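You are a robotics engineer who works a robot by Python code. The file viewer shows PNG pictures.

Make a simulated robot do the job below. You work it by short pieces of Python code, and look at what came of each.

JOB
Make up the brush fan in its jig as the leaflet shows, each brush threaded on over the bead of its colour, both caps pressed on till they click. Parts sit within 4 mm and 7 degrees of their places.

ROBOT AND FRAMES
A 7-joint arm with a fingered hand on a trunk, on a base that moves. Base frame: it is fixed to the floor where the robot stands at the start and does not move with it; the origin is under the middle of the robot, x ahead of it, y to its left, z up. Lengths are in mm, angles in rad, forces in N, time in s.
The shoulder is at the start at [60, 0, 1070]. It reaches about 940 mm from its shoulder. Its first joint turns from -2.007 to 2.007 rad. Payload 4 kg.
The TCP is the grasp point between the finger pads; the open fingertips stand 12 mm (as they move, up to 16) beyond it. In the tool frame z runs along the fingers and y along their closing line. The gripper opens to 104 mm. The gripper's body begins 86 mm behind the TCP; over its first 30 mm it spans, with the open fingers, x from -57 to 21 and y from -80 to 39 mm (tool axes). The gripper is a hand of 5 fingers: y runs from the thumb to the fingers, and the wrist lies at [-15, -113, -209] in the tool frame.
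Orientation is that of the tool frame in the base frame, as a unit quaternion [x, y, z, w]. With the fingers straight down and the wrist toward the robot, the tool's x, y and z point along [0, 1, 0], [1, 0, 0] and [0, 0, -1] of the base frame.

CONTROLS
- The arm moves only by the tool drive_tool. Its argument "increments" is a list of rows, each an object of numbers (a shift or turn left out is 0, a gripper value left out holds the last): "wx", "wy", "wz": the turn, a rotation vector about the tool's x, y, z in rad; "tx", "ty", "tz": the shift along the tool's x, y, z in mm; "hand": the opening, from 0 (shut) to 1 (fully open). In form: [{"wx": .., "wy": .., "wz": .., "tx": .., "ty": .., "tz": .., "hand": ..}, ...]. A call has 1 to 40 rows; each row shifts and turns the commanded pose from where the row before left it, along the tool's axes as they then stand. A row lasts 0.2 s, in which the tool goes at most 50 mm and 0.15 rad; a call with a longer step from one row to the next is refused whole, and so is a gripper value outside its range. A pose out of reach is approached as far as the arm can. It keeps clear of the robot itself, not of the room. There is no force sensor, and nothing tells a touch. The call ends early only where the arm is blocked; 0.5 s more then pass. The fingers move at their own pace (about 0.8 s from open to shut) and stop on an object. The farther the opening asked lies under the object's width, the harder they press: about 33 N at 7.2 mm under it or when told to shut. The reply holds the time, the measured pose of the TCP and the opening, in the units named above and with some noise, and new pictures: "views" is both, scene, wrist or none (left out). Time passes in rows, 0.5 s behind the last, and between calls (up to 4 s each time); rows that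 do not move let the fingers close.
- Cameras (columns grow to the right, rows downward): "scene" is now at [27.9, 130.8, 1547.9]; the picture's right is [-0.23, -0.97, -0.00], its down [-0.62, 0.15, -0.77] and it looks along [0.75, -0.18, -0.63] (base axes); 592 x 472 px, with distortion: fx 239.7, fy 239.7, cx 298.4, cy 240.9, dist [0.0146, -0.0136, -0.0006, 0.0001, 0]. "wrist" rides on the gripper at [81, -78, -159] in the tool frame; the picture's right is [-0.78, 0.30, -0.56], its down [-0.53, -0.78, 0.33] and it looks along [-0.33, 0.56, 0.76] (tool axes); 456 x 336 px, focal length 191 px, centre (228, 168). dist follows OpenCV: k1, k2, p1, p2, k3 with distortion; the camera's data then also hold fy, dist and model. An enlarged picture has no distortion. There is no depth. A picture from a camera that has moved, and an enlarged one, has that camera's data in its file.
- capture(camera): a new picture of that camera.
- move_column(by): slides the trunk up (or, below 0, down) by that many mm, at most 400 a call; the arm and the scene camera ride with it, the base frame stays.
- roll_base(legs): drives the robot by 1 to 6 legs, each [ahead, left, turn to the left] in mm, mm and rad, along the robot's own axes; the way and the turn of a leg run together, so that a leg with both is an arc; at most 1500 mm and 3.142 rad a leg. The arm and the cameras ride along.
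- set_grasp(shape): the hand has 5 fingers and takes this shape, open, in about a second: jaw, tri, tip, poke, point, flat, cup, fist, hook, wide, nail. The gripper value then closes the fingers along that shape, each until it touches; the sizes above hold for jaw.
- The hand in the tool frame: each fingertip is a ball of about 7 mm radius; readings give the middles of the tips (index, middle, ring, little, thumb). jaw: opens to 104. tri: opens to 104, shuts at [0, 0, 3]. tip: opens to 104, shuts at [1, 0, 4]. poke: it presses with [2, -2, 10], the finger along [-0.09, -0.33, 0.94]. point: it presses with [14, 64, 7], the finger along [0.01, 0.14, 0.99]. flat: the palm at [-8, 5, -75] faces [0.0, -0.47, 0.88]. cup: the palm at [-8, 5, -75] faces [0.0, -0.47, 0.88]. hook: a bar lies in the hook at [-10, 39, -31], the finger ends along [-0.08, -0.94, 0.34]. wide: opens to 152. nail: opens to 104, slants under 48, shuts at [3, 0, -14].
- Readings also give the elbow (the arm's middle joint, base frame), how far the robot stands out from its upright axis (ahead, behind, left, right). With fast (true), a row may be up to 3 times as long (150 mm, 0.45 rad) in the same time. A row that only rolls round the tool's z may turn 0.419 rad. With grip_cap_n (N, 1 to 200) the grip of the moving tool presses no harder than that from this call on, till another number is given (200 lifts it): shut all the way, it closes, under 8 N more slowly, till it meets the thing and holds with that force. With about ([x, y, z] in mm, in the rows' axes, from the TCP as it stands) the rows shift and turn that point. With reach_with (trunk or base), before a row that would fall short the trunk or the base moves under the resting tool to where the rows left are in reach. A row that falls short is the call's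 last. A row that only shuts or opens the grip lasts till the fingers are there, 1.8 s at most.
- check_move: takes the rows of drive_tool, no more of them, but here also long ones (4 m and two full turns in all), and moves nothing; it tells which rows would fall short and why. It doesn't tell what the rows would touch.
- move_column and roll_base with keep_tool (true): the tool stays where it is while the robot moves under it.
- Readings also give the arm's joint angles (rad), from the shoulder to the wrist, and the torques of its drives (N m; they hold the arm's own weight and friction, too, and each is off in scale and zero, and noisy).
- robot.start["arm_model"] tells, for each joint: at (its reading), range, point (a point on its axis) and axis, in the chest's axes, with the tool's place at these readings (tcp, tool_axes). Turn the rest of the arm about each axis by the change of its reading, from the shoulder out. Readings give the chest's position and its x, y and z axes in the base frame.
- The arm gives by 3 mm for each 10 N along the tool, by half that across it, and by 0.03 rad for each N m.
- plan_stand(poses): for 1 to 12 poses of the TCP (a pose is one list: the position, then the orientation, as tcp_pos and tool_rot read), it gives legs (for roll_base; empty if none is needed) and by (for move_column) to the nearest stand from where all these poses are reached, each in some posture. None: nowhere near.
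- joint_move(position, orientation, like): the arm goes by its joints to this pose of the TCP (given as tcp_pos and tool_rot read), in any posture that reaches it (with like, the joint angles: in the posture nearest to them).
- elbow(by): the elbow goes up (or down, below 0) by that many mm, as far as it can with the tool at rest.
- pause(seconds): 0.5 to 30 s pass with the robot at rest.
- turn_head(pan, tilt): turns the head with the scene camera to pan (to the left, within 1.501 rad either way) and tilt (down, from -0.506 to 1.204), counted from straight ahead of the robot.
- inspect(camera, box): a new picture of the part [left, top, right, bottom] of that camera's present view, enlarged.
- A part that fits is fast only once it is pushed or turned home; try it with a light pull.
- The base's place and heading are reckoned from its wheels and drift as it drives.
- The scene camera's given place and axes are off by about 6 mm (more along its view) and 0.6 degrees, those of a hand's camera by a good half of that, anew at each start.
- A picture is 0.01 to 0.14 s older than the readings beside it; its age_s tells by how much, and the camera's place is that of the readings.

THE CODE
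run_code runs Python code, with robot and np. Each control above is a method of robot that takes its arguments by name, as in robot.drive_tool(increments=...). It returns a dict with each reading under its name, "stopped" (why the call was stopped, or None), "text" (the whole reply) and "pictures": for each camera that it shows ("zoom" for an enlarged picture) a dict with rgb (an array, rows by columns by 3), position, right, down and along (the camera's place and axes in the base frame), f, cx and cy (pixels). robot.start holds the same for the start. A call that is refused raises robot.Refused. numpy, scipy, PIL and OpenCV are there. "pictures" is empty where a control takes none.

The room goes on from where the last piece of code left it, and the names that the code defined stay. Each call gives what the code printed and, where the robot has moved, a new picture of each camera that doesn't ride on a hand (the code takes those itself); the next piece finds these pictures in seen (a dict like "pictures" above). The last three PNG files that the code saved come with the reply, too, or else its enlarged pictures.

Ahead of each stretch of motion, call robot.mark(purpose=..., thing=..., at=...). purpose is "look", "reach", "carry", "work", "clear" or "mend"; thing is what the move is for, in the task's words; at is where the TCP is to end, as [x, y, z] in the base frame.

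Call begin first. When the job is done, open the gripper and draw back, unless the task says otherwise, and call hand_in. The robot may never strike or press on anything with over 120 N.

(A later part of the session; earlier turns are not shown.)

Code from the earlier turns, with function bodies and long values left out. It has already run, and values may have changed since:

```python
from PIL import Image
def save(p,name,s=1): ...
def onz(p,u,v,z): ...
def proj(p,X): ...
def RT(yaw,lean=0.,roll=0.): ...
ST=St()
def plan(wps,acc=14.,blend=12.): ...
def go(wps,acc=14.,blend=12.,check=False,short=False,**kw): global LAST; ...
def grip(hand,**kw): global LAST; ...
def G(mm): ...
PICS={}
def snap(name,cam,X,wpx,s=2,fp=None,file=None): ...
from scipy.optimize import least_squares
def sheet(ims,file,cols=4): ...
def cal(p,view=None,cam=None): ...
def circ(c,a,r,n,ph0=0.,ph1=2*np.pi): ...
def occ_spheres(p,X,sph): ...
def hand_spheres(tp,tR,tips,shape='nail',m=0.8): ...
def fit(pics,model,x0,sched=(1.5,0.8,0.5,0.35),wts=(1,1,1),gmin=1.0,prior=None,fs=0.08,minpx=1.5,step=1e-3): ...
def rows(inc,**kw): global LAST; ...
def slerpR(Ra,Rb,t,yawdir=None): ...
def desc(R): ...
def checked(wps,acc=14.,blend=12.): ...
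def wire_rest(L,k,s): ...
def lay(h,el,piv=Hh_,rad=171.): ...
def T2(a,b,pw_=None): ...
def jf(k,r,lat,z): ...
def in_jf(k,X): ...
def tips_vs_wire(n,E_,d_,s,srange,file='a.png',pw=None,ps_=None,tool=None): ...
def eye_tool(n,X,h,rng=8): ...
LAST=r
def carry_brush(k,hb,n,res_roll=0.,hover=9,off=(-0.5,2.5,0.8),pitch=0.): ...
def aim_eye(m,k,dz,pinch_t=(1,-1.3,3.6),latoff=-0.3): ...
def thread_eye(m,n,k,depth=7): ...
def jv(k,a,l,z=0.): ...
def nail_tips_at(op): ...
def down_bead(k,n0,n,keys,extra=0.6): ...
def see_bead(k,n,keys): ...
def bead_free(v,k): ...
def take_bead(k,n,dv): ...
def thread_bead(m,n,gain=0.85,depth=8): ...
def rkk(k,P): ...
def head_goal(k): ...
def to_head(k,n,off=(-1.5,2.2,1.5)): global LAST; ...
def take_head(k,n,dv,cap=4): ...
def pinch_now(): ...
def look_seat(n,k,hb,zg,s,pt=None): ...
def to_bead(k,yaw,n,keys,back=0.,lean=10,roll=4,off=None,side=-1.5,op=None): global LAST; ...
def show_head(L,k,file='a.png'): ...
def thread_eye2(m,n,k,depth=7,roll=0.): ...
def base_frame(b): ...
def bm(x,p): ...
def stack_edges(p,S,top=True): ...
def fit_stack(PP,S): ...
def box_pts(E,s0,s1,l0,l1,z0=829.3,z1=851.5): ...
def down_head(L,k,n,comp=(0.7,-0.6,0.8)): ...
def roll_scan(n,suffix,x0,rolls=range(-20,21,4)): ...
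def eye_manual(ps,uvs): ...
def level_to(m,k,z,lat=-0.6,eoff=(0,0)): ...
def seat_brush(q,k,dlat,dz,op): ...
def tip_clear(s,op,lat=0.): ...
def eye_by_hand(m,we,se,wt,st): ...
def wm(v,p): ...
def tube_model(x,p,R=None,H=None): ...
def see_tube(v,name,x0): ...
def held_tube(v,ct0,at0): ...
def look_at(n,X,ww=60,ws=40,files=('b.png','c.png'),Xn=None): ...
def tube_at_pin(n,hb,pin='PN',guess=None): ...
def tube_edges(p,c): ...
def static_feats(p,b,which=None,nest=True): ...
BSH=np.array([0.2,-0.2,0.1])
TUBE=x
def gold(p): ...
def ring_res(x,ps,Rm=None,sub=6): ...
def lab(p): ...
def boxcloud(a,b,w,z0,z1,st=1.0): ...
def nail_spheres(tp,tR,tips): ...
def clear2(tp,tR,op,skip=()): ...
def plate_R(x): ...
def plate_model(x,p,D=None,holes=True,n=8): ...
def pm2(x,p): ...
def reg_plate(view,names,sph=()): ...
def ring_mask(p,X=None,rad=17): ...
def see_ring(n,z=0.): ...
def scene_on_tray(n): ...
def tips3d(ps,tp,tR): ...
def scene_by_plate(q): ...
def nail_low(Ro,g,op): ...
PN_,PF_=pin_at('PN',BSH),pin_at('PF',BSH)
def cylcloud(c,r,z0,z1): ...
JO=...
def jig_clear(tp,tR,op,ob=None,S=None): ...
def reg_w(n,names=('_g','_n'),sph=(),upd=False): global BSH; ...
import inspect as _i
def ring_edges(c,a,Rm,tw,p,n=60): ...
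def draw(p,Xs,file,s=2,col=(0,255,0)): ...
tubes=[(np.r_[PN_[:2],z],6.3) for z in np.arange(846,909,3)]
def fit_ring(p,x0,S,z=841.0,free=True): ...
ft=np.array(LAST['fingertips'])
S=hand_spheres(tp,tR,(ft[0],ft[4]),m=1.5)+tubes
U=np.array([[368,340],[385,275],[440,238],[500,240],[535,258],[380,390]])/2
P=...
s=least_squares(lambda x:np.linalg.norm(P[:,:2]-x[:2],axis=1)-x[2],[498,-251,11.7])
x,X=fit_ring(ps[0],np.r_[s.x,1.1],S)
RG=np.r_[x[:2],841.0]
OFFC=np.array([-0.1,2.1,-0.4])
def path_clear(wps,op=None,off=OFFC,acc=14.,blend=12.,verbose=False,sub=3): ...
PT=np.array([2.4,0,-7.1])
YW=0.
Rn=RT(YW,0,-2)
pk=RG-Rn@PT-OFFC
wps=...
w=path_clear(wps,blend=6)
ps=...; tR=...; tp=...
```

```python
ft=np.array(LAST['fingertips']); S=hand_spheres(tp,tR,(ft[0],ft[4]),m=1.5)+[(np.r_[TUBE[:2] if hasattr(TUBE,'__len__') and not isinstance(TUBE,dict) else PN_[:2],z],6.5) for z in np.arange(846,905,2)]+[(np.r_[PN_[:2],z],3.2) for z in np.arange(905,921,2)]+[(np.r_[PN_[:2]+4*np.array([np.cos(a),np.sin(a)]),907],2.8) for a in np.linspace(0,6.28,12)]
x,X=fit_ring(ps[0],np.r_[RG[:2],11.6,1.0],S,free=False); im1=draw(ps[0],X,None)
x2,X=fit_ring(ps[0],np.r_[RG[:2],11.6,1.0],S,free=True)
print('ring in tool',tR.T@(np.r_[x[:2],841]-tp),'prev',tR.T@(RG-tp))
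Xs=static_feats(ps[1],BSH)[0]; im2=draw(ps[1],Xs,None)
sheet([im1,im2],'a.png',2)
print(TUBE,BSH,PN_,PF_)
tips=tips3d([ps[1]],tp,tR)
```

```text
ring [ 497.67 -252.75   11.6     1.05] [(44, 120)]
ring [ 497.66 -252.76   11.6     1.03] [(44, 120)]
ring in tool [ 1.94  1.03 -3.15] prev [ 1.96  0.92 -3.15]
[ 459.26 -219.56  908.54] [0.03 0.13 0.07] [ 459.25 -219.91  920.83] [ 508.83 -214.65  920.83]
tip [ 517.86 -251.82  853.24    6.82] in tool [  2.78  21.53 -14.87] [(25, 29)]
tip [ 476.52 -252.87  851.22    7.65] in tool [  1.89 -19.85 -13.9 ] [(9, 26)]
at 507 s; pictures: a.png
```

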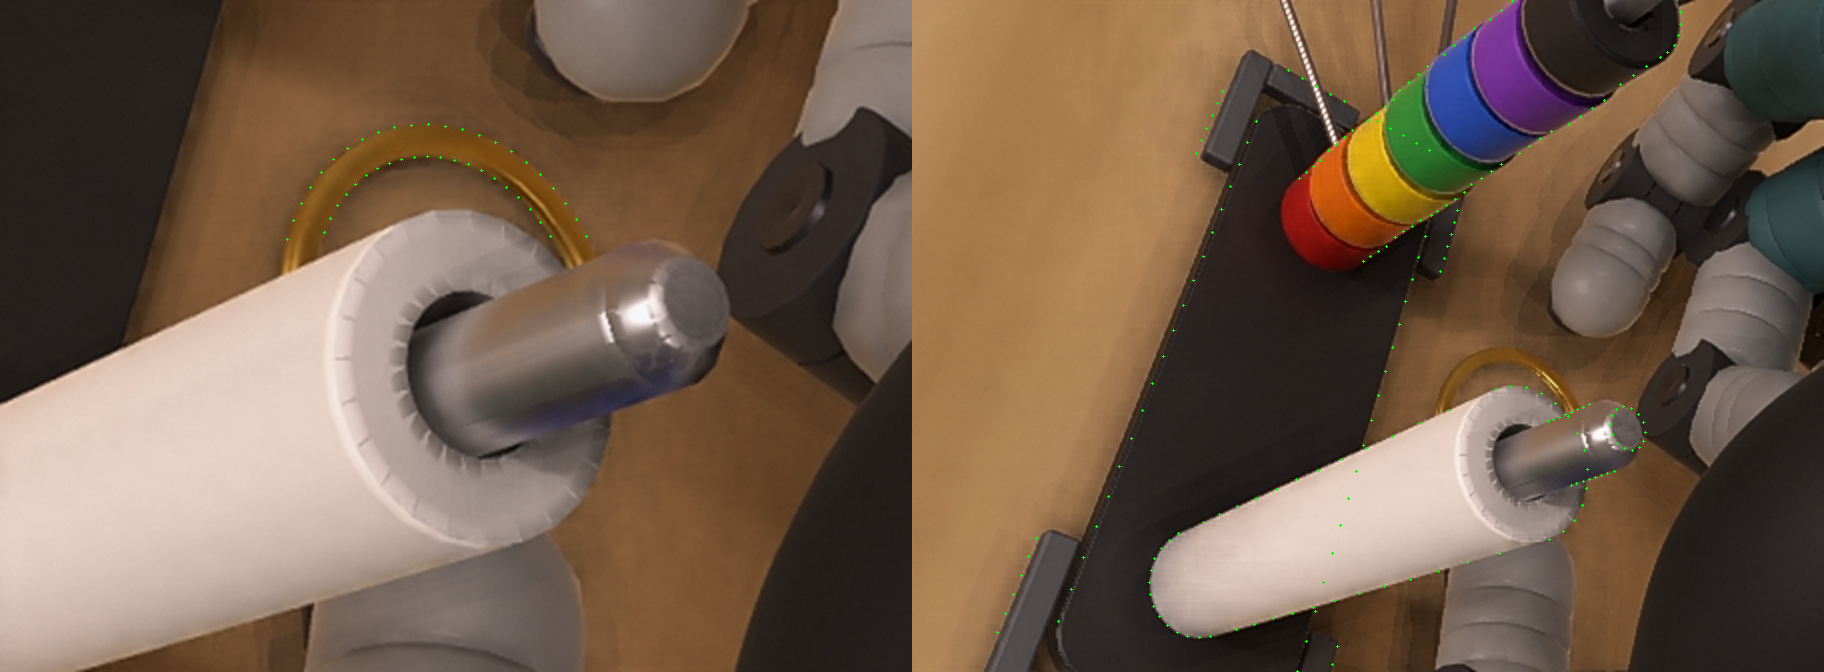

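```python
go(dict(p=ST.p+[0.9,-0.8,-4.8],v=4.))
look_at(175,RG,60,40); ps,tp,tR,fix=reg_w(175); print(tp,desc(tR)); ft=np.array(LAST['fingertips']); print(ft[[0,4]],LAST['finger_gap'])
def occ_tube(): return [(np.r_[TUBE[:2],z],6.5) for z in np.arange(846,905,2)]+[(np.r_[PN_[:2],z],3.2) for z in np.arange(905,921,2)]+[(np.r_[PN_[:2]+4*np.array([np.cos(a),np.sin(a)]),907],2.8) for a in np.linspace(0,6.28,12)]
S=hand_spheres(tp,tR,(ft[0],ft[4]),m=1.5)+occ_tube()
x,X=fit_ring(ps[0],np.r_[RG[:2],11.6,1.0],S,free=False); draw(ps[0],X,'a.png')
print('ring in tool',tR.T@(np.r_[x[:2],841]-tp)); print('ball heights',[(tp+tR@ft[j])[2]-839.9 for j in (0,4)])
tips=tips3d([ps[1]],tp,tR); print(LAST['joint torques'] if 'joint torques' in LAST else [k for k in LAST])
```

```text
t 507.5 tcp [ 498.5 -255.   832.7] err [-0.3   3.04 -0.8 ] rot err(mrad) [ 3. 12.  9.] gap 29.2 stopped None
   tips [2.2, 21.7, -13.9] [2.3, -21.7, -15.1] q [-0.667, 0.482, -0.021, 2.416, -2.243, 0.487, 2.847] chest [124.0, -423.8, 1069.8]
reg [-0.22  0.55  0.5   1.1  -1.88  5.19] [(50, 268), (138, 268)] tool-cmd [-0.9   2.12 -0.  ]
[ 497.9  -255.92  833.5 ] (0.21774462850883983, array([-0.09, -1.47,  0.  ]))
[[  2.2  21.7 -13.9]
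 [  2.3 -21.7 -15.1]] 29.2
ring [ 497.63 -252.71   11.6     1.05] [(40, 120)]
ring in tool [ 3.2  -0.07 -7.51]
ball heights [np.float64(8.05021086531076), np.float64(8.135535126186937)]
tip [ 519.13 -253.12  848.79    6.81] in tool [  2.7   21.62 -14.75] [(25, 29)]
tip [ 472.93 -254.08  849.26    7.85] in tool [  1.91 -24.56 -16.39] [(12, 26)]
[0.51, -7.57, -0.32, -2.42, -0.04, 0.87, 0.0]
at 507 s; pictures: scene, b.png, c.png, a.png
```

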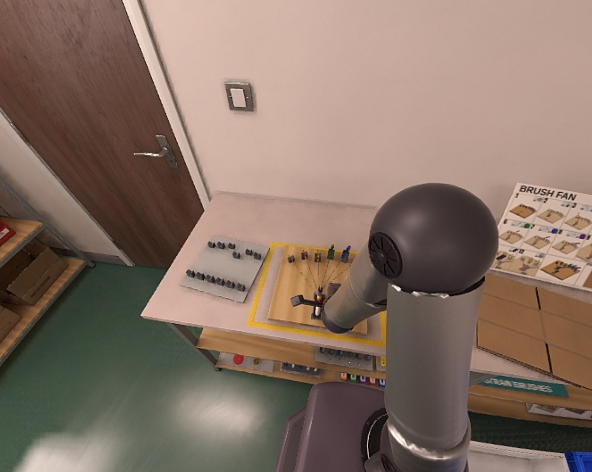

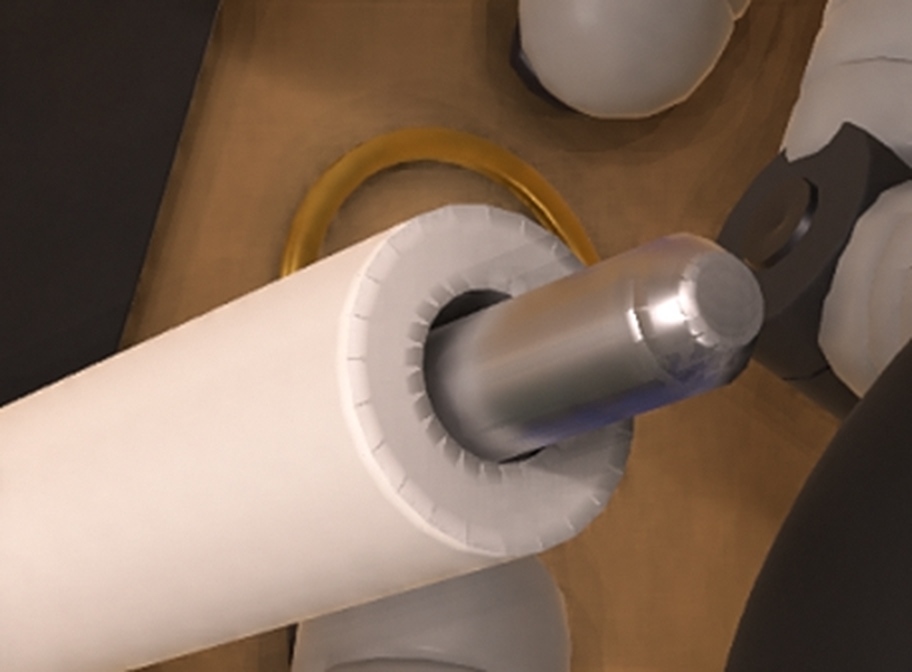

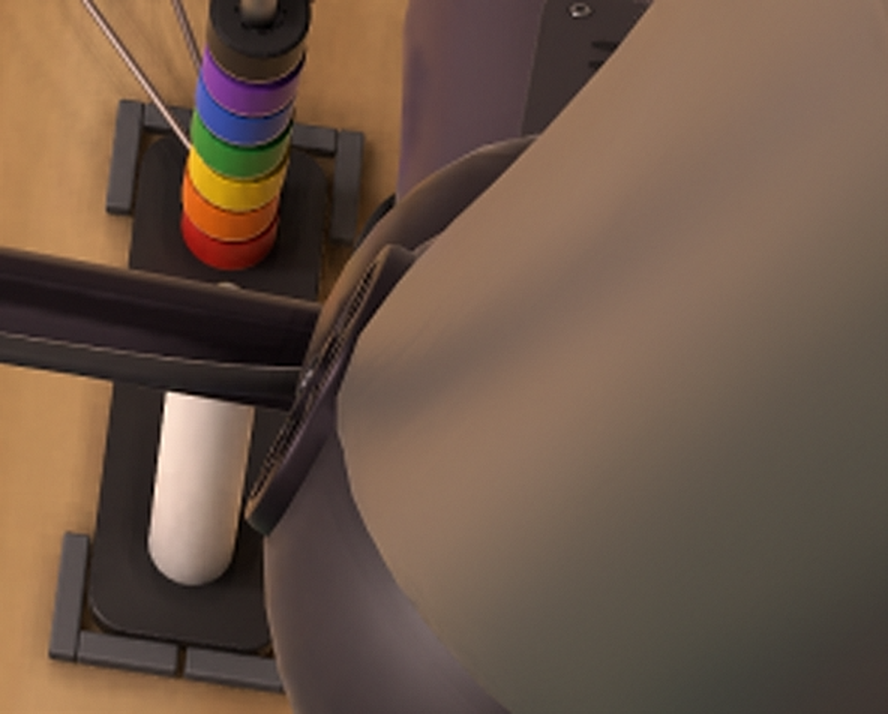

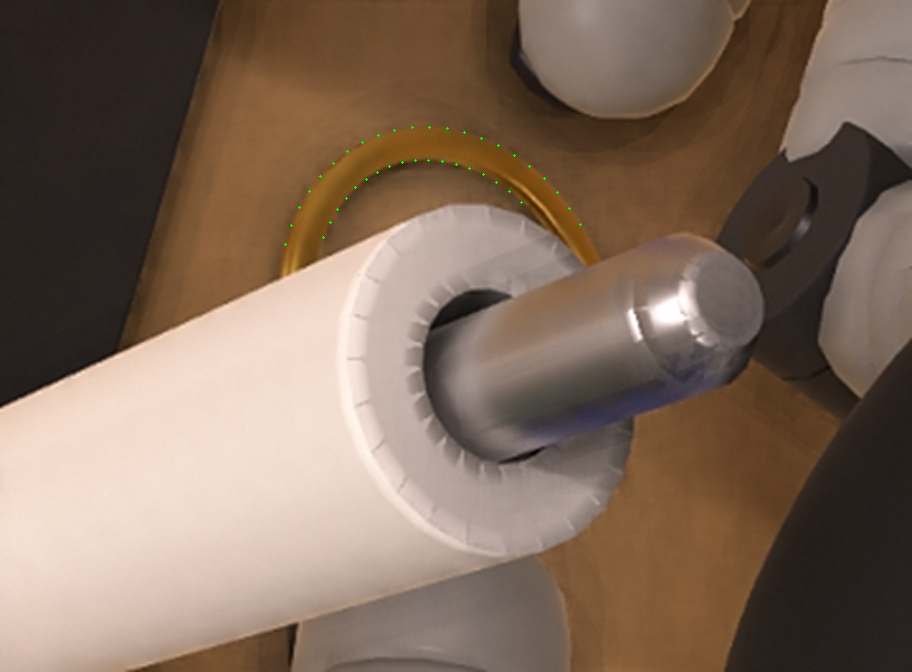

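```python
go(dict(p=ST.p+[0,0.9,-1.2],v=2.))
def see_r(n):
    global ps,tp,tR,fix
    look_at(n,RG,60,40); ps,tp,tR,fix=reg_w(n); print(tp,desc(tR)); ft=np.array(LAST['fingertips']); print(ft[[0,4]],LAST['finger_gap'],LAST['joint torques'])
    S=hand_spheres(tp,tR,(ft[0],ft[4]),m=1.5)+occ_tube()
    x,X=fit_ring(ps[0],np.r_[RG[:2],11.6,1.0],S,free=False); draw(ps[0],X,'a.png')
    print('ring in tool',tR.T@(np.r_[x[:2],841]-tp)); print('ball heights',[round((tp+tR@ft[j])[2]-839.9,2) for j in (0,4)]); return x
x=see_r(176)
```

```text
t 507.9 tcp [ 497.1 -255.5  833.1] err [-1.7   1.64  0.8 ] rot err(mrad) [ 3. 12.  9.] gap 29.8 stopped None
   tips [2.2, 21.7, -13.9] [2.3, -21.7, -15.1] q [-0.665, 0.485, -0.017, 2.414, -2.244, 0.49, 2.85] chest [123.9, -423.8, 1069.9]
reg [ 0.97 -0.12  1.9   0.43 -1.94  2.25] [(50, 268), (131, 268)] tool-cmd [-1.03  1.87  0.67]
[ 497.77 -255.27  832.98] (0.36842713918471365, array([-0.09, -1.49,  0.  ]))
[[  2.2  21.7 -13.9]
 [  2.3 -21.7 -15.1]] 29.8 [0.52, -7.0, 0.13, -2.28, -0.17, 0.63, 0.1]
ring [ 497.77 -252.64   11.6     1.05] [(40, 120)]
ring in tool [ 2.62  0.22 -8.03]
ball heights [np.float64(7.53), np.float64(7.6)]
at 508 s; pictures: scene, b.png, c.png, a.png
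```

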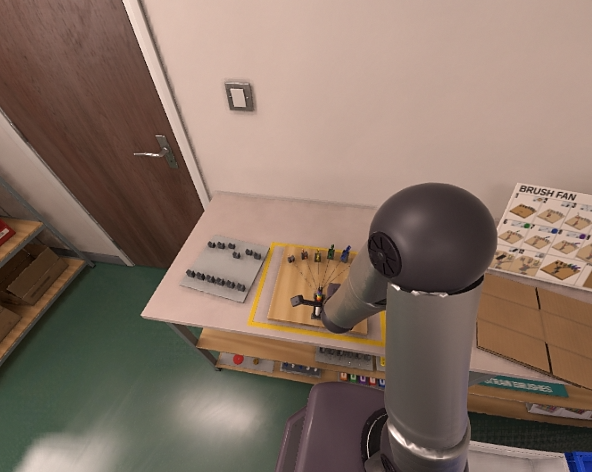

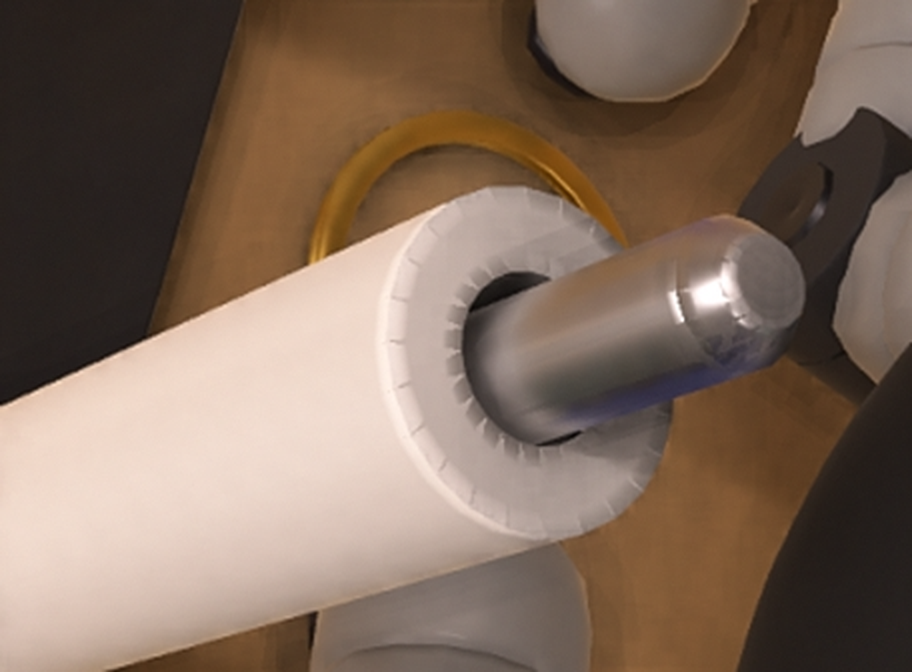

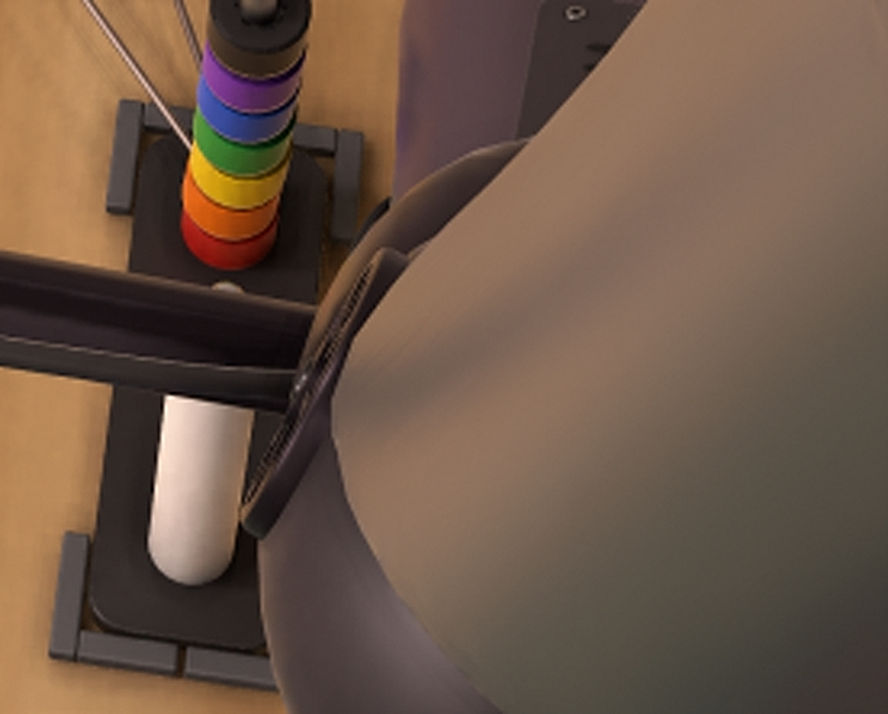

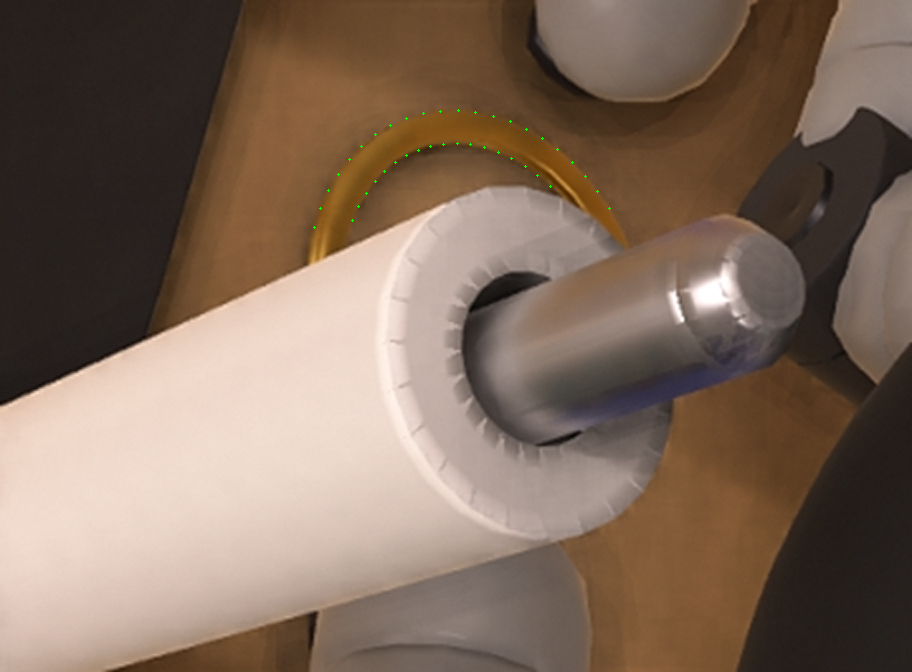

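```python
go(dict(p=ST.p+[0,0.2,-1.3],v=2.))
x=see_r(177)
```

```text
t 508.6 tcp [ 498.6 -253.8  833.6] err [-0.2   3.14  2.6 ] rot err(mrad) [ 5. 12. 11.] gap 29.8 stopped None
   tips [2.2, 21.7, -13.9] [1.2, -21.9, -15.1] q [-0.634, 0.489, 0.017, 2.412, -2.232, 0.501, 2.829] chest [123.6, -424.0, 1070.3]
reg [-0.31  0.14 -0.83  0.43 -0.27  2.42] [(51, 268), (140, 268)] tool-cmd [-0.79  2.39  1.85]
[ 498.01 -254.55  832.85] (0.4187544083123469, array([-0.13, -1.45,  0.  ]))
[[  2.2  21.7 -13.9]
 [  1.2 -21.9 -15.1]] 29.8 [0.5, -7.12, -0.03, -2.27, 0.03, 0.51, 0.01]
ring [ 497.84 -252.74   11.6     1.05] [(43, 120)]
ring in tool [ 1.79  0.05 -8.15]
ball heights [np.float64(7.39), np.float64(7.49)]
at 509 s; pictures: scene, b.png, c.png, a.png
```

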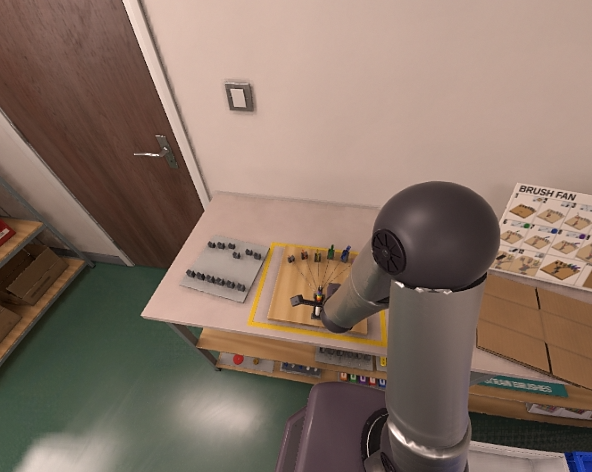

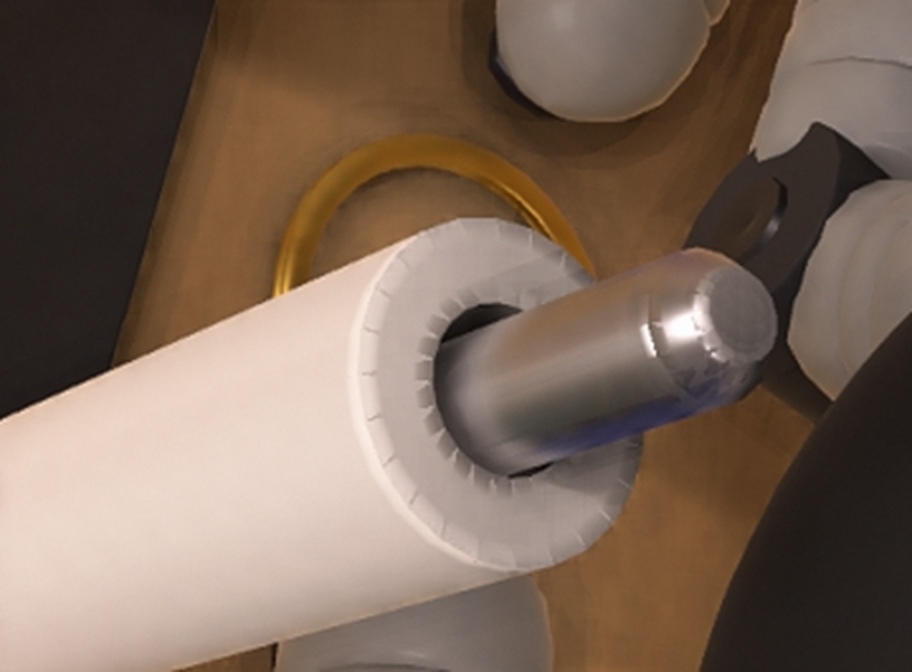

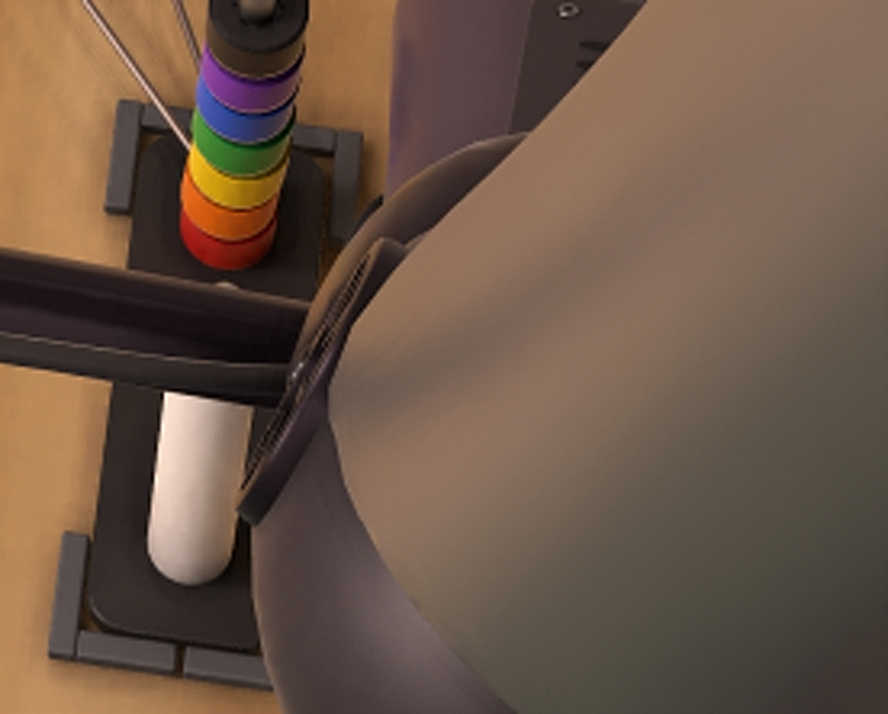

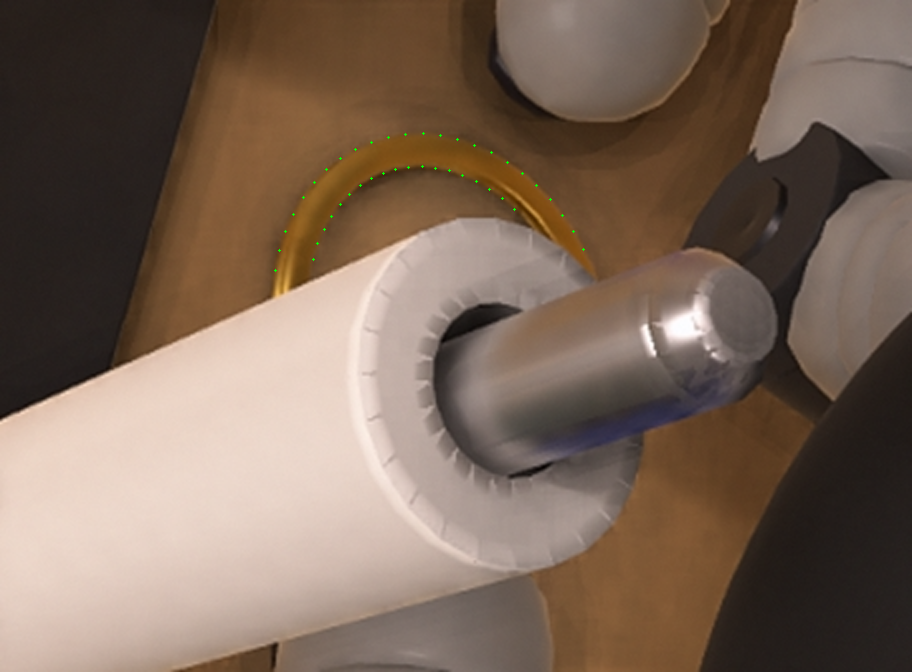

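```python
PR=np.array([2.4,-0.3,-8.1]); TC=np.array([459.26,-219.7])
for yaw in (-10,-15,-20,-30):
  for ln in (4,7,10,13):
    Rn=RT(yaw,ln,-1.5); out=[]
    for zr,op in ((900,16.5),(870,16.5),(849.0,16.5),(849.0,26)):
        c,zl=jig_clear(np.r_[TC,zr]-Rn@PR,Rn,op); out.append((c['tube'],c['pn'],c['stack'],c['pf'],c['wires'],zl))
    print(yaw,ln,out[0][:2],out[1][:3],out[2],out[3])
```

```text
-10 4 (1.9, 3.4) (-2.2, 5.8, -2.6) (-2.1, 12.1, -2.6, 11.2, 8.1, 1.8) (-2.1, 12.1, -1.8, 10.0, 7.0, 1.7)
-10 7 (1.9, 4.3) (-0.7, 7.3, -1.3) (-0.7, 12.7, -1.3, 13.2, 9.3, 1.5) (-0.7, 12.7, -0.6, 12.1, 8.2, 1.4)
-10 10 (1.9, 5.2) (0.7, 8.9, -0.1) (0.7, 13.8, -0.0, 15.3, 10.5, 1.3) (0.7, 13.8, 0.6, 14.4, 9.4, 1.1)
-10 13 (1.9, 5.7) (1.9, 10.5, 1.2) (2.0, 15.4, 1.2, 17.6, 11.7, 1.0) (2.0, 15.4, 1.8, 16.7, 10.7, 0.8)
-15 4 (2.0, 3.4) (-2.2, 5.7, 1.6) (-2.2, 12.0, 1.6, 13.4, 11.9, 1.8) (-2.2, 12.0, 2.4, 12.5, 11.3, 1.7)
-15 7 (2.1, 4.2) (-0.7, 7.3, 2.9) (-0.8, 12.7, 2.9, 15.7, 13.1, 1.5) (-0.8, 12.7, 3.6, 14.8, 12.5, 1.4)
-15 10 (2.1, 5.2) (0.6, 8.9, 4.1) (0.6, 13.8, 4.2, 18.0, 14.3, 1.3) (0.6, 13.8, 4.8, 17.2, 13.8, 1.1)
-15 13 (2.1, 5.8) (2.0, 10.5, 5.4) (2.0, 15.4, 5.4, 20.5, 15.6, 1.0) (2.0, 15.4, 5.3, 19.7, 15.1, 0.8)
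-20 4 (1.9, 3.4) (-2.2, 5.8, 5.8) (-2.2, 12.0, 5.8, 15.9, 15.8, 1.8) (-2.2, 12.0, 6.7, 15.1, 15.7, 1.7)
-20 7 (2.0, 4.3) (-0.7, 7.3, 7.0) (-0.8, 12.7, 7.0, 18.3, 17.1, 1.5) (-0.8, 12.7, 7.3, 17.6, 16.9, 1.4)
-20 10 (2.0, 5.2) (0.6, 8.9, 8.3) (0.7, 13.8, 8.3, 20.8, 18.4, 1.3) (0.7, 13.8, 7.8, 20.2, 18.2, 1.1)
-20 13 (2.1, 5.8) (2.0, 10.5, 9.5) (2.0, 15.4, 9.5, 23.4, 19.6, 1.0) (2.0, 15.4, 8.4, 22.8, 19.5, 0.8)
-30 4 (2.0, 3.4) (-2.1, 5.8, 13.8) (-2.0, 12.0, 13.8, 21.3, 23.4, 1.8) (-2.0, 12.0, 13.1, 20.9, 22.7, 1.7)
-30 7 (2.0, 4.3) (-0.6, 7.3, 14.4) (-0.6, 12.6, 14.5, 23.9, 25.3, 1.5) (-0.6, 12.6, 13.6, 23.6, 24.9, 1.4)
-30 10 (2.0, 5.2) (0.8, 8.9, 15.0) (0.8, 13.8, 15.0, 26.6, 26.5, 1.3) (0.8, 13.8, 14.2, 26.3, 27.1, 1.1)
-30 13 (2.0, 5.8) (2.0, 10.5, 15.5) (2.0, 15.3, 15.5, 29.2, 27.8, 1.0) (2.1, 15.3, 14.7, 29.0, 28.3, 0.8)
at 509 s; pictures: none, as the robot has not moved
```

```python
Rr=RT(-25,11,-2); OFF2=np.array([-0.4,2.2,-0.5])
def ring_wps():
    R0=ST.R.copy(); top=lambda z:np.r_[TC,z]-Rr@PR-OFF2
    return [dict(p=np.array([492,-260,848.]),v=10.),dict(p=np.array([480,-264,868.]),v=18.),dict(p=np.array([472,-260,908.]),R=slerpR(R0,Rr,0.3),v=22.),dict(p=top(934)+[5,-22,0],R=slerpR(R0,Rr,0.8),v=18.),dict(p=top(934),R=Rr,v=12.),dict(p=top(918),v=8.),dict(p=top(898),v=8.),dict(p=top(860),v=14.),dict(p=top(849.2),v=6.)]
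sp=ST.p.copy(); ST.p=sp+[0,0,10]
wps=ring_wps(); path_clear(wps,op=16.5,off=OFF2,blend=5,verbose=True)
rws,sts=plan(wps,14.,5)
for s in sts:
    c=s[0]+OFF2+s[1]@PR; C,_=circ(c,s[1]@[0,0,1.],11.6,40); print(c.round(1),[round(float(np.linalg.norm(JO[k][:,None]-C[None],axis=2).min()-1),1) for k in ('pn','tube')],end=' | ')
ST.p=sp
print(robot.check_move(increments=[dict(tz=-10.)]+rws[:39])['text'])
```

```text
[ 493.5 -259.2  846.8] 29 {'tube': 9.7, 'pn': 13.4, 'stack': 25.0, 'pf': 26.8, 'wires': 11.1} 7.3
[ 486.  -262.   858.1] 29 {'tube': 15.8, 'pn': 18.5, 'stack': 26.6, 'pf': 29.8, 'wires': 12.7} 18.6
[ 478.6 -263.3  874.9] 29 {'tube': 25.2, 'pn': 24.5, 'stack': 27.9, 'pf': 33.4, 'wires': 18.9} 35.4
[ 474.9 -261.4  893.5] 29 {'tube': 22.6, 'pn': 26.2, 'stack': 28.9, 'pf': 33.0, 'wires': 31.5} 54.0
[ 471.7 -259.3  908.4] 29 {'tube': 22.0, 'pn': 23.6, 'stack': 34.1, 'pf': 33.8, 'wires': 39.9} 68.8
[ 470.1 -255.9  912.9] 29 {'tube': 20.5, 'pn': 20.6, 'stack': 35.6, 'pf': 33.6, 'wires': 42.6} 73.2
[ 468.4 -252.5  917. ] 29 {'tube': 20.3, 'pn': 17.4, 'stack': 37.1, 'pf': 33.8, 'wires': 45.2} 77.3
[ 466.8 -249.   921.1] 29 {'tube': 21.8, 'pn': 15.5, 'stack': 38.5, 'pf': 34.5, 'wires': 47.9} 81.3
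[ 465.2 -245.3  925.1] 29 {'tube': 24.2, 'pn': 15.3, 'stack': 40.2, 'pf': 35.4, 'wires': 50.5} 85.2
[ 463.5 -238.8  926.1] 29 {'tube': 24.1, 'pn': 13.4, 'stack': 38.6, 'pf': 32.6, 'wires': 49.3} 86.1
[ 461.6 -230.5  926.1] 29 {'tube': 23.4, 'pn': 12.5, 'stack': 36.5, 'pf': 28.7, 'wires': 47.1} 86.0
[ 460.  -223.6  922.6] 29 {'tube': 20.3, 'pn': 10.9, 'stack': 31.8, 'pf': 24.0, 'wires': 43.1} 82.5
[ 459.8 -222.9  914.7] 29 {'tube': 13.0, 'pn': 7.5, 'stack': 25.3, 'pf': 19.7, 'wires': 37.0} 74.6
[ 459.8 -222.9  906.8] 29 {'tube': 6.5, 'pn': 5.5, 'stack': 19.6, 'pf': 17.4, 'wires': 31.5} 66.7
[ 459.8 -222.9  898.9] 29 {'tube': 2.9, 'pn': 5.5, 'stack': 15.1, 'pf': 17.0, 'wires': 26.9} 58.8
[ 459.8 -222.9  891. ] 29 {'tube': 2.0, 'pn': 5.2, 'stack': 12.7, 'pf': 17.0, 'wires': 23.6} 50.9
[ 459.8 -222.9  879. ] 29 {'tube': 2.0, 'pn': 4.6, 'stack': 12.5, 'pf': 17.2, 'wires': 20.9} 38.9
[ 459.8 -222.9  865.1] 29 {'tube': 1.3, 'pn': 7.6, 'stack': 12.5, 'pf': 19.3, 'wires': 18.1} 25.0
[ 459.8 -222.9  852.6] 29 {'tube': 1.2, 'pn': 15.7, 'stack': 12.5, 'pf': 21.8, 'wires': 20.5} 12.5
[ 459.8 -222.9  846.5] 29 {'tube': 1.2, 'pn': 14.0, 'stack': 12.5, 'pf': 23.5, 'wires': 21.9} 6.4
[ 459.8 -222.9  841.3] 29 {'tube': 1.2, 'pn': 13.7, 'stack': 12.5, 'pf': 24.6, 'wires': 22.8} 1.2
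21 rows {'tube': 1.2, 'pn': 4.6, 'stack': 12.5, 'pf': 17.0, 'wires': 8.6}
[ 492.5 -254.6  854.4] [63.4, 29.5] | [ 485.  -257.4  865.7] [52.6, 27.0] | [ 477.7 -258.7  882.6] [38.1, 24.4] | [ 474.1 -257.1  901.2] [26.0, 21.5] | [ 471.  -255.1  916.1] [22.0, 20.2] | [ 469.4 -251.9  920.7] [18.5, 19.7] | [ 467.8 -248.6  924.8] [15.7, 20.4] | [ 466.2 -245.4  928.9] [14.4, 22.5] | [ 464.6 -241.8  932.9] [14.8, 25.2] | [ 462.9 -235.4  934. ] [13.4, 25.3] | [ 461.  -227.2  934. ] [13.1, 24.4] | [ 459.4 -220.4  930.5] [10.8, 19.9] | [ 459.3 -219.7  922.6] [7.7, 12.3] | [ 459.3 -219.7  914.7] [7.7, 5.8] | [ 459.3 -219.7  906.8] [8.0, 4.2] | [ 459.3 -219.7  898.9] [10.9, 4.2] | [ 459.3 -219.7  886.9] [20.7, 4.3] | [ 459.3 -219.7  873. ] [33.7, 4.3] | [ 459.3 -219.7  860.5] [46.0, 4.2] | [ 459.3 -219.7  854.4] [51.9, 4.2] | [ 459.3 -219.7  849.2] [57.1, 4.3] | every row is in reach
fingertips at the last pose, as now bent (base frame): [[477.0, -230.0, 857.0], [447.0, -234.0, 886.0], [436.0, -248.0, 892.0], [428.0, -259.0, 896.0], [437.0, -212.0, 856.0]]
at 509 s; pictures: scene
```

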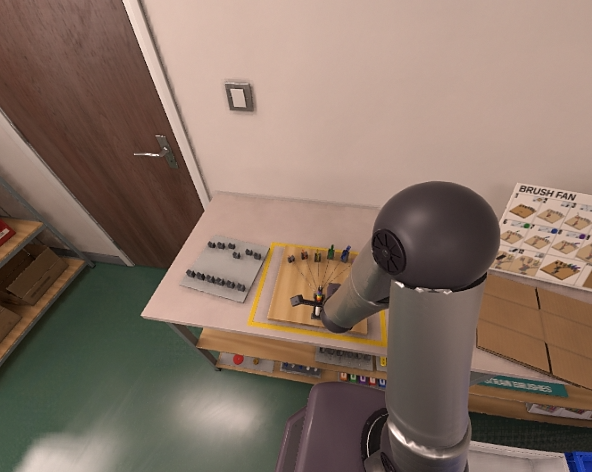

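```python
r=grip(0.0,grip_cap_n=5); g0=r['finger_gap']
pA=snap('w178_a','wrist',RG,60,fp=PICS_full if False else None)
ok=13.5<g0<20
if ok:
    r=rows([dict(tz=-4.),dict(tz=-6.)],grip_cap_n=2.5); g1=r['finger_gap']; ok=14.3<g1<19
    if ok:
        wps=ring_wps(); wps[-1]['p']=wps[-1]['p']+[0,0,1.5]
        robot.mark(purpose='carry',thing='gold ring',at=[round(float(v),1) for v in np.r_[TC,849.2]-Rr@PR])
        go(wps,blend=5)
        look_at(179,np.r_[TC,851],70,40)
    else: look_at(179,RG+[0,0,6],70,40)
save(pA,'a.png',2); print(ok,LAST['finger_gap'],LAST['fingertips'])
```

```text
t 509.5 tcp [ 498.9 -253.3  832.5] err [0.1  3.64 1.5 ] rot err(mrad) [6. 9. 9.] gap 21.2 stopped None
   tips [2.5, 15.8, -14.8] [1.8, -19.3, -16.5] q [-0.63, 0.49, 0.021, 2.41, -2.234, 0.506, 2.833] chest [124.0, -423.8, 1070.1]
False 21.2 [[2.5, 15.8, -14.8], [-9.1, -3.3, -48.0], [-24.9, -7.5, -56.1], [-36.9, -7.8, -63.2], [1.8, -19.3, -16.5]]
at 510 s; pictures: scene, a.png
```

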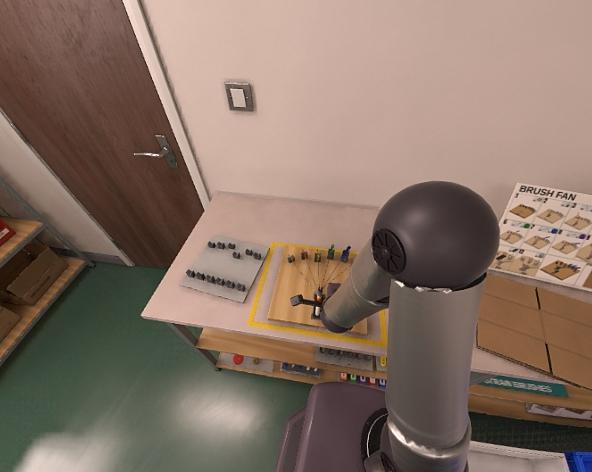

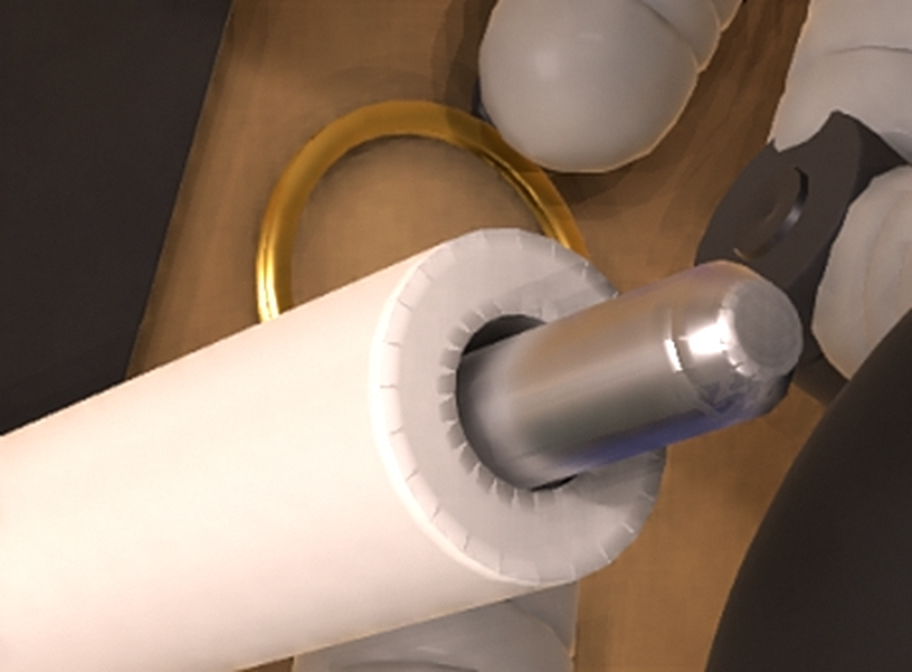

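```python
LAST=robot.capture(camera='wrist') if False else LAST
r=robot.capture(camera='wrist'); print(r['text'][:600])
x=see_r(180)
save(snap('w180_z','wrist',RG+[8,0,0],36),'b.png',2)
```

```text
taken
reg [-0.44 -0.65  0.23  0.9  -1.39  3.62] [(38, 268), (127, 268)] tool-cmd [0.3  2.78 1.36]
[ 499.1  -254.16  832.36] (0.32558800675697375, array([-0.03, -1.55,  0.  ]))
[[  2.5  15.8 -14.8]
 [  1.8 -19.3 -16.5]] 21.2 [0.41, -6.65, 0.21, -1.26, -0.05, 0.29, -0.01]
ring [ 497.72 -251.9    11.6     1.09] [(18, 120)]
ring in tool [ 2.26 -1.13 -8.67]
ball heights [np.float64(7.68), np.float64(8.43)]
at 510 s; pictures: c.png, a.png, b.png
```

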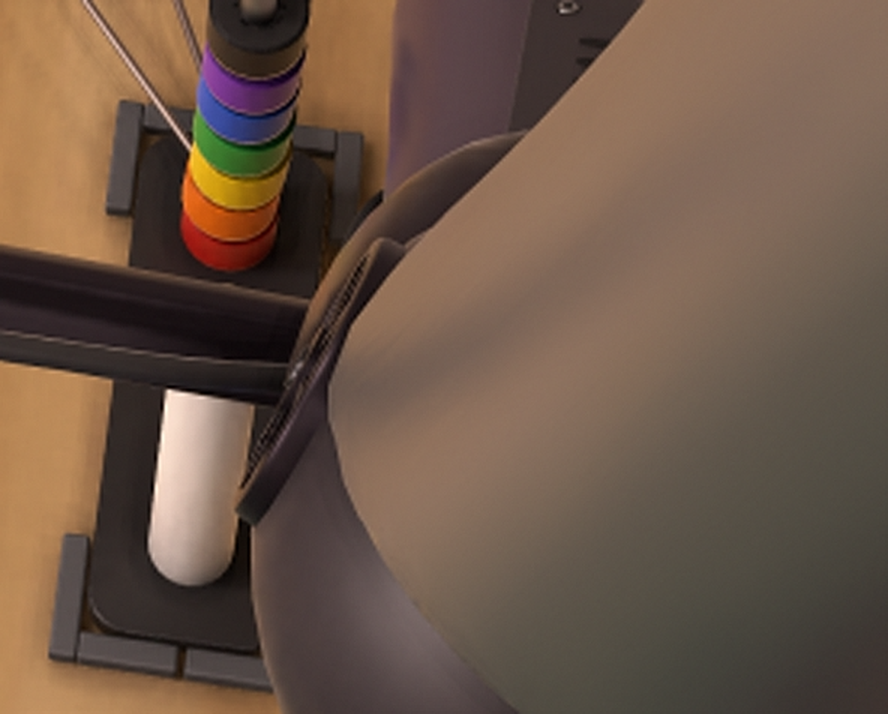

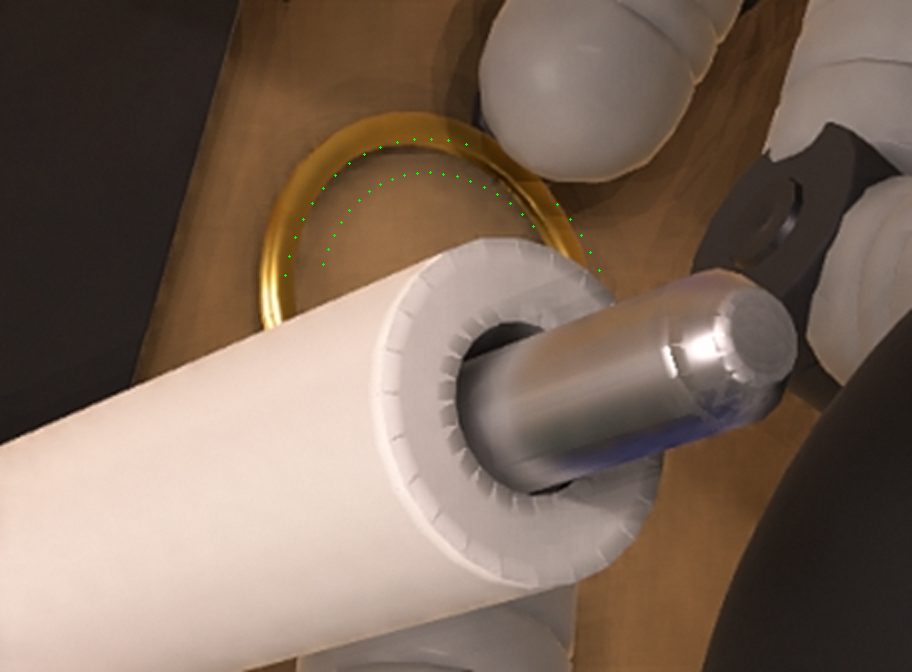

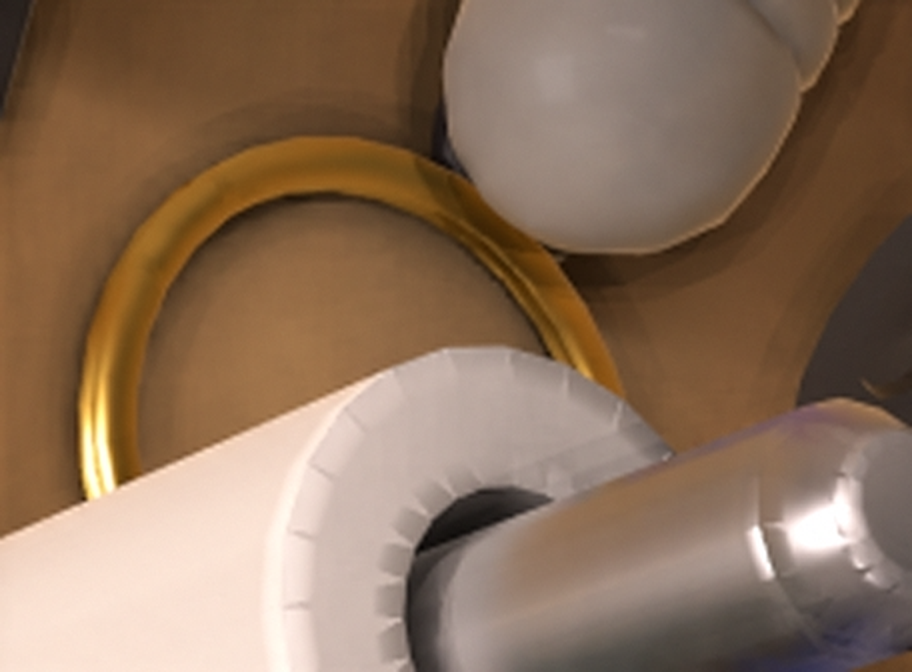

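```python
pz=fix(cal(PICS['w180_z'],'w180'))
U=np.array([[108,430],[122,320],[190,212],[320,165],[440,190],[520,255],[595,365]])/2
P=np.array([onz(pz,*u,841.0) for u in U]) if len(_i.signature(onz).parameters)==4 else np.array([onz(pz,u,841.0) for u in U])
s=least_squares(lambda x:np.linalg.norm(P[:,:2]-x[:2],axis=1)-x[2],[498,-251,11.7]); print(s.x,s.fun)
ft=np.array(LAST['fingertips']); S=hand_spheres(tp,tR,(ft[0],ft[4]),m=1.0)+occ_tube()
x,X=fit_ring(pz,np.r_[s.x[:2],11.6,1.0],S,free=False); im1=draw(pz,X,None)
print('in tool',tR.T@(np.r_[x[:2],841]-tp))
def md(x,p):
    X,T=ring_edges(x[:3],[x[3],x[4],1],11.6,1.05,p); return X,T,p['rw']
x3,inf=fit([pz],md,np.r_[x[:2],841,0,0],sched=(0.6,0.4,0.3),wts=(0.5,1,2),prior=lambda x:np.r_[(x[2]-841)*0.05,x[3:]*0.3]); print(x3,inf['per'],inf['sd'],tR.T@(x3[:3]-tp))
im2=draw(pz,md(x3,pz)[0][pz['rw']>0],None); sheet([im1,im2],'a.png',2)
print(tips3d([ps[1],pz],tp,tR))
```

```text
[ 498.44 -250.2    11.96] [-0.06  0.04  0.08 -0.11  0.08 -0.07  0.04]
ring [ 498.58 -249.84   11.61    1.06] [(46, 120)]
in tool [ 4.31 -0.26 -8.65]
[ 498.35 -249.68  841.31   -0.01   -0.  ] [(46, 120)] [0.84 0.63 1.36 0.01 0.01] [ 4.48 -0.48 -8.97]
tip [ 514.62 -251.19  847.82    6.77] in tool [  2.87  15.95 -15.04] [(24, 29), (23, 29)]
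tip [ 478.96 -254.56  849.14    7.74] in tool [ -0.3  -19.68 -17.32] [(8, 26), (0, 26)]
[array([ 514.62, -251.19,  847.82]), array([ 478.96, -254.56,  849.14])]
at 510 s; pictures: a.png
```

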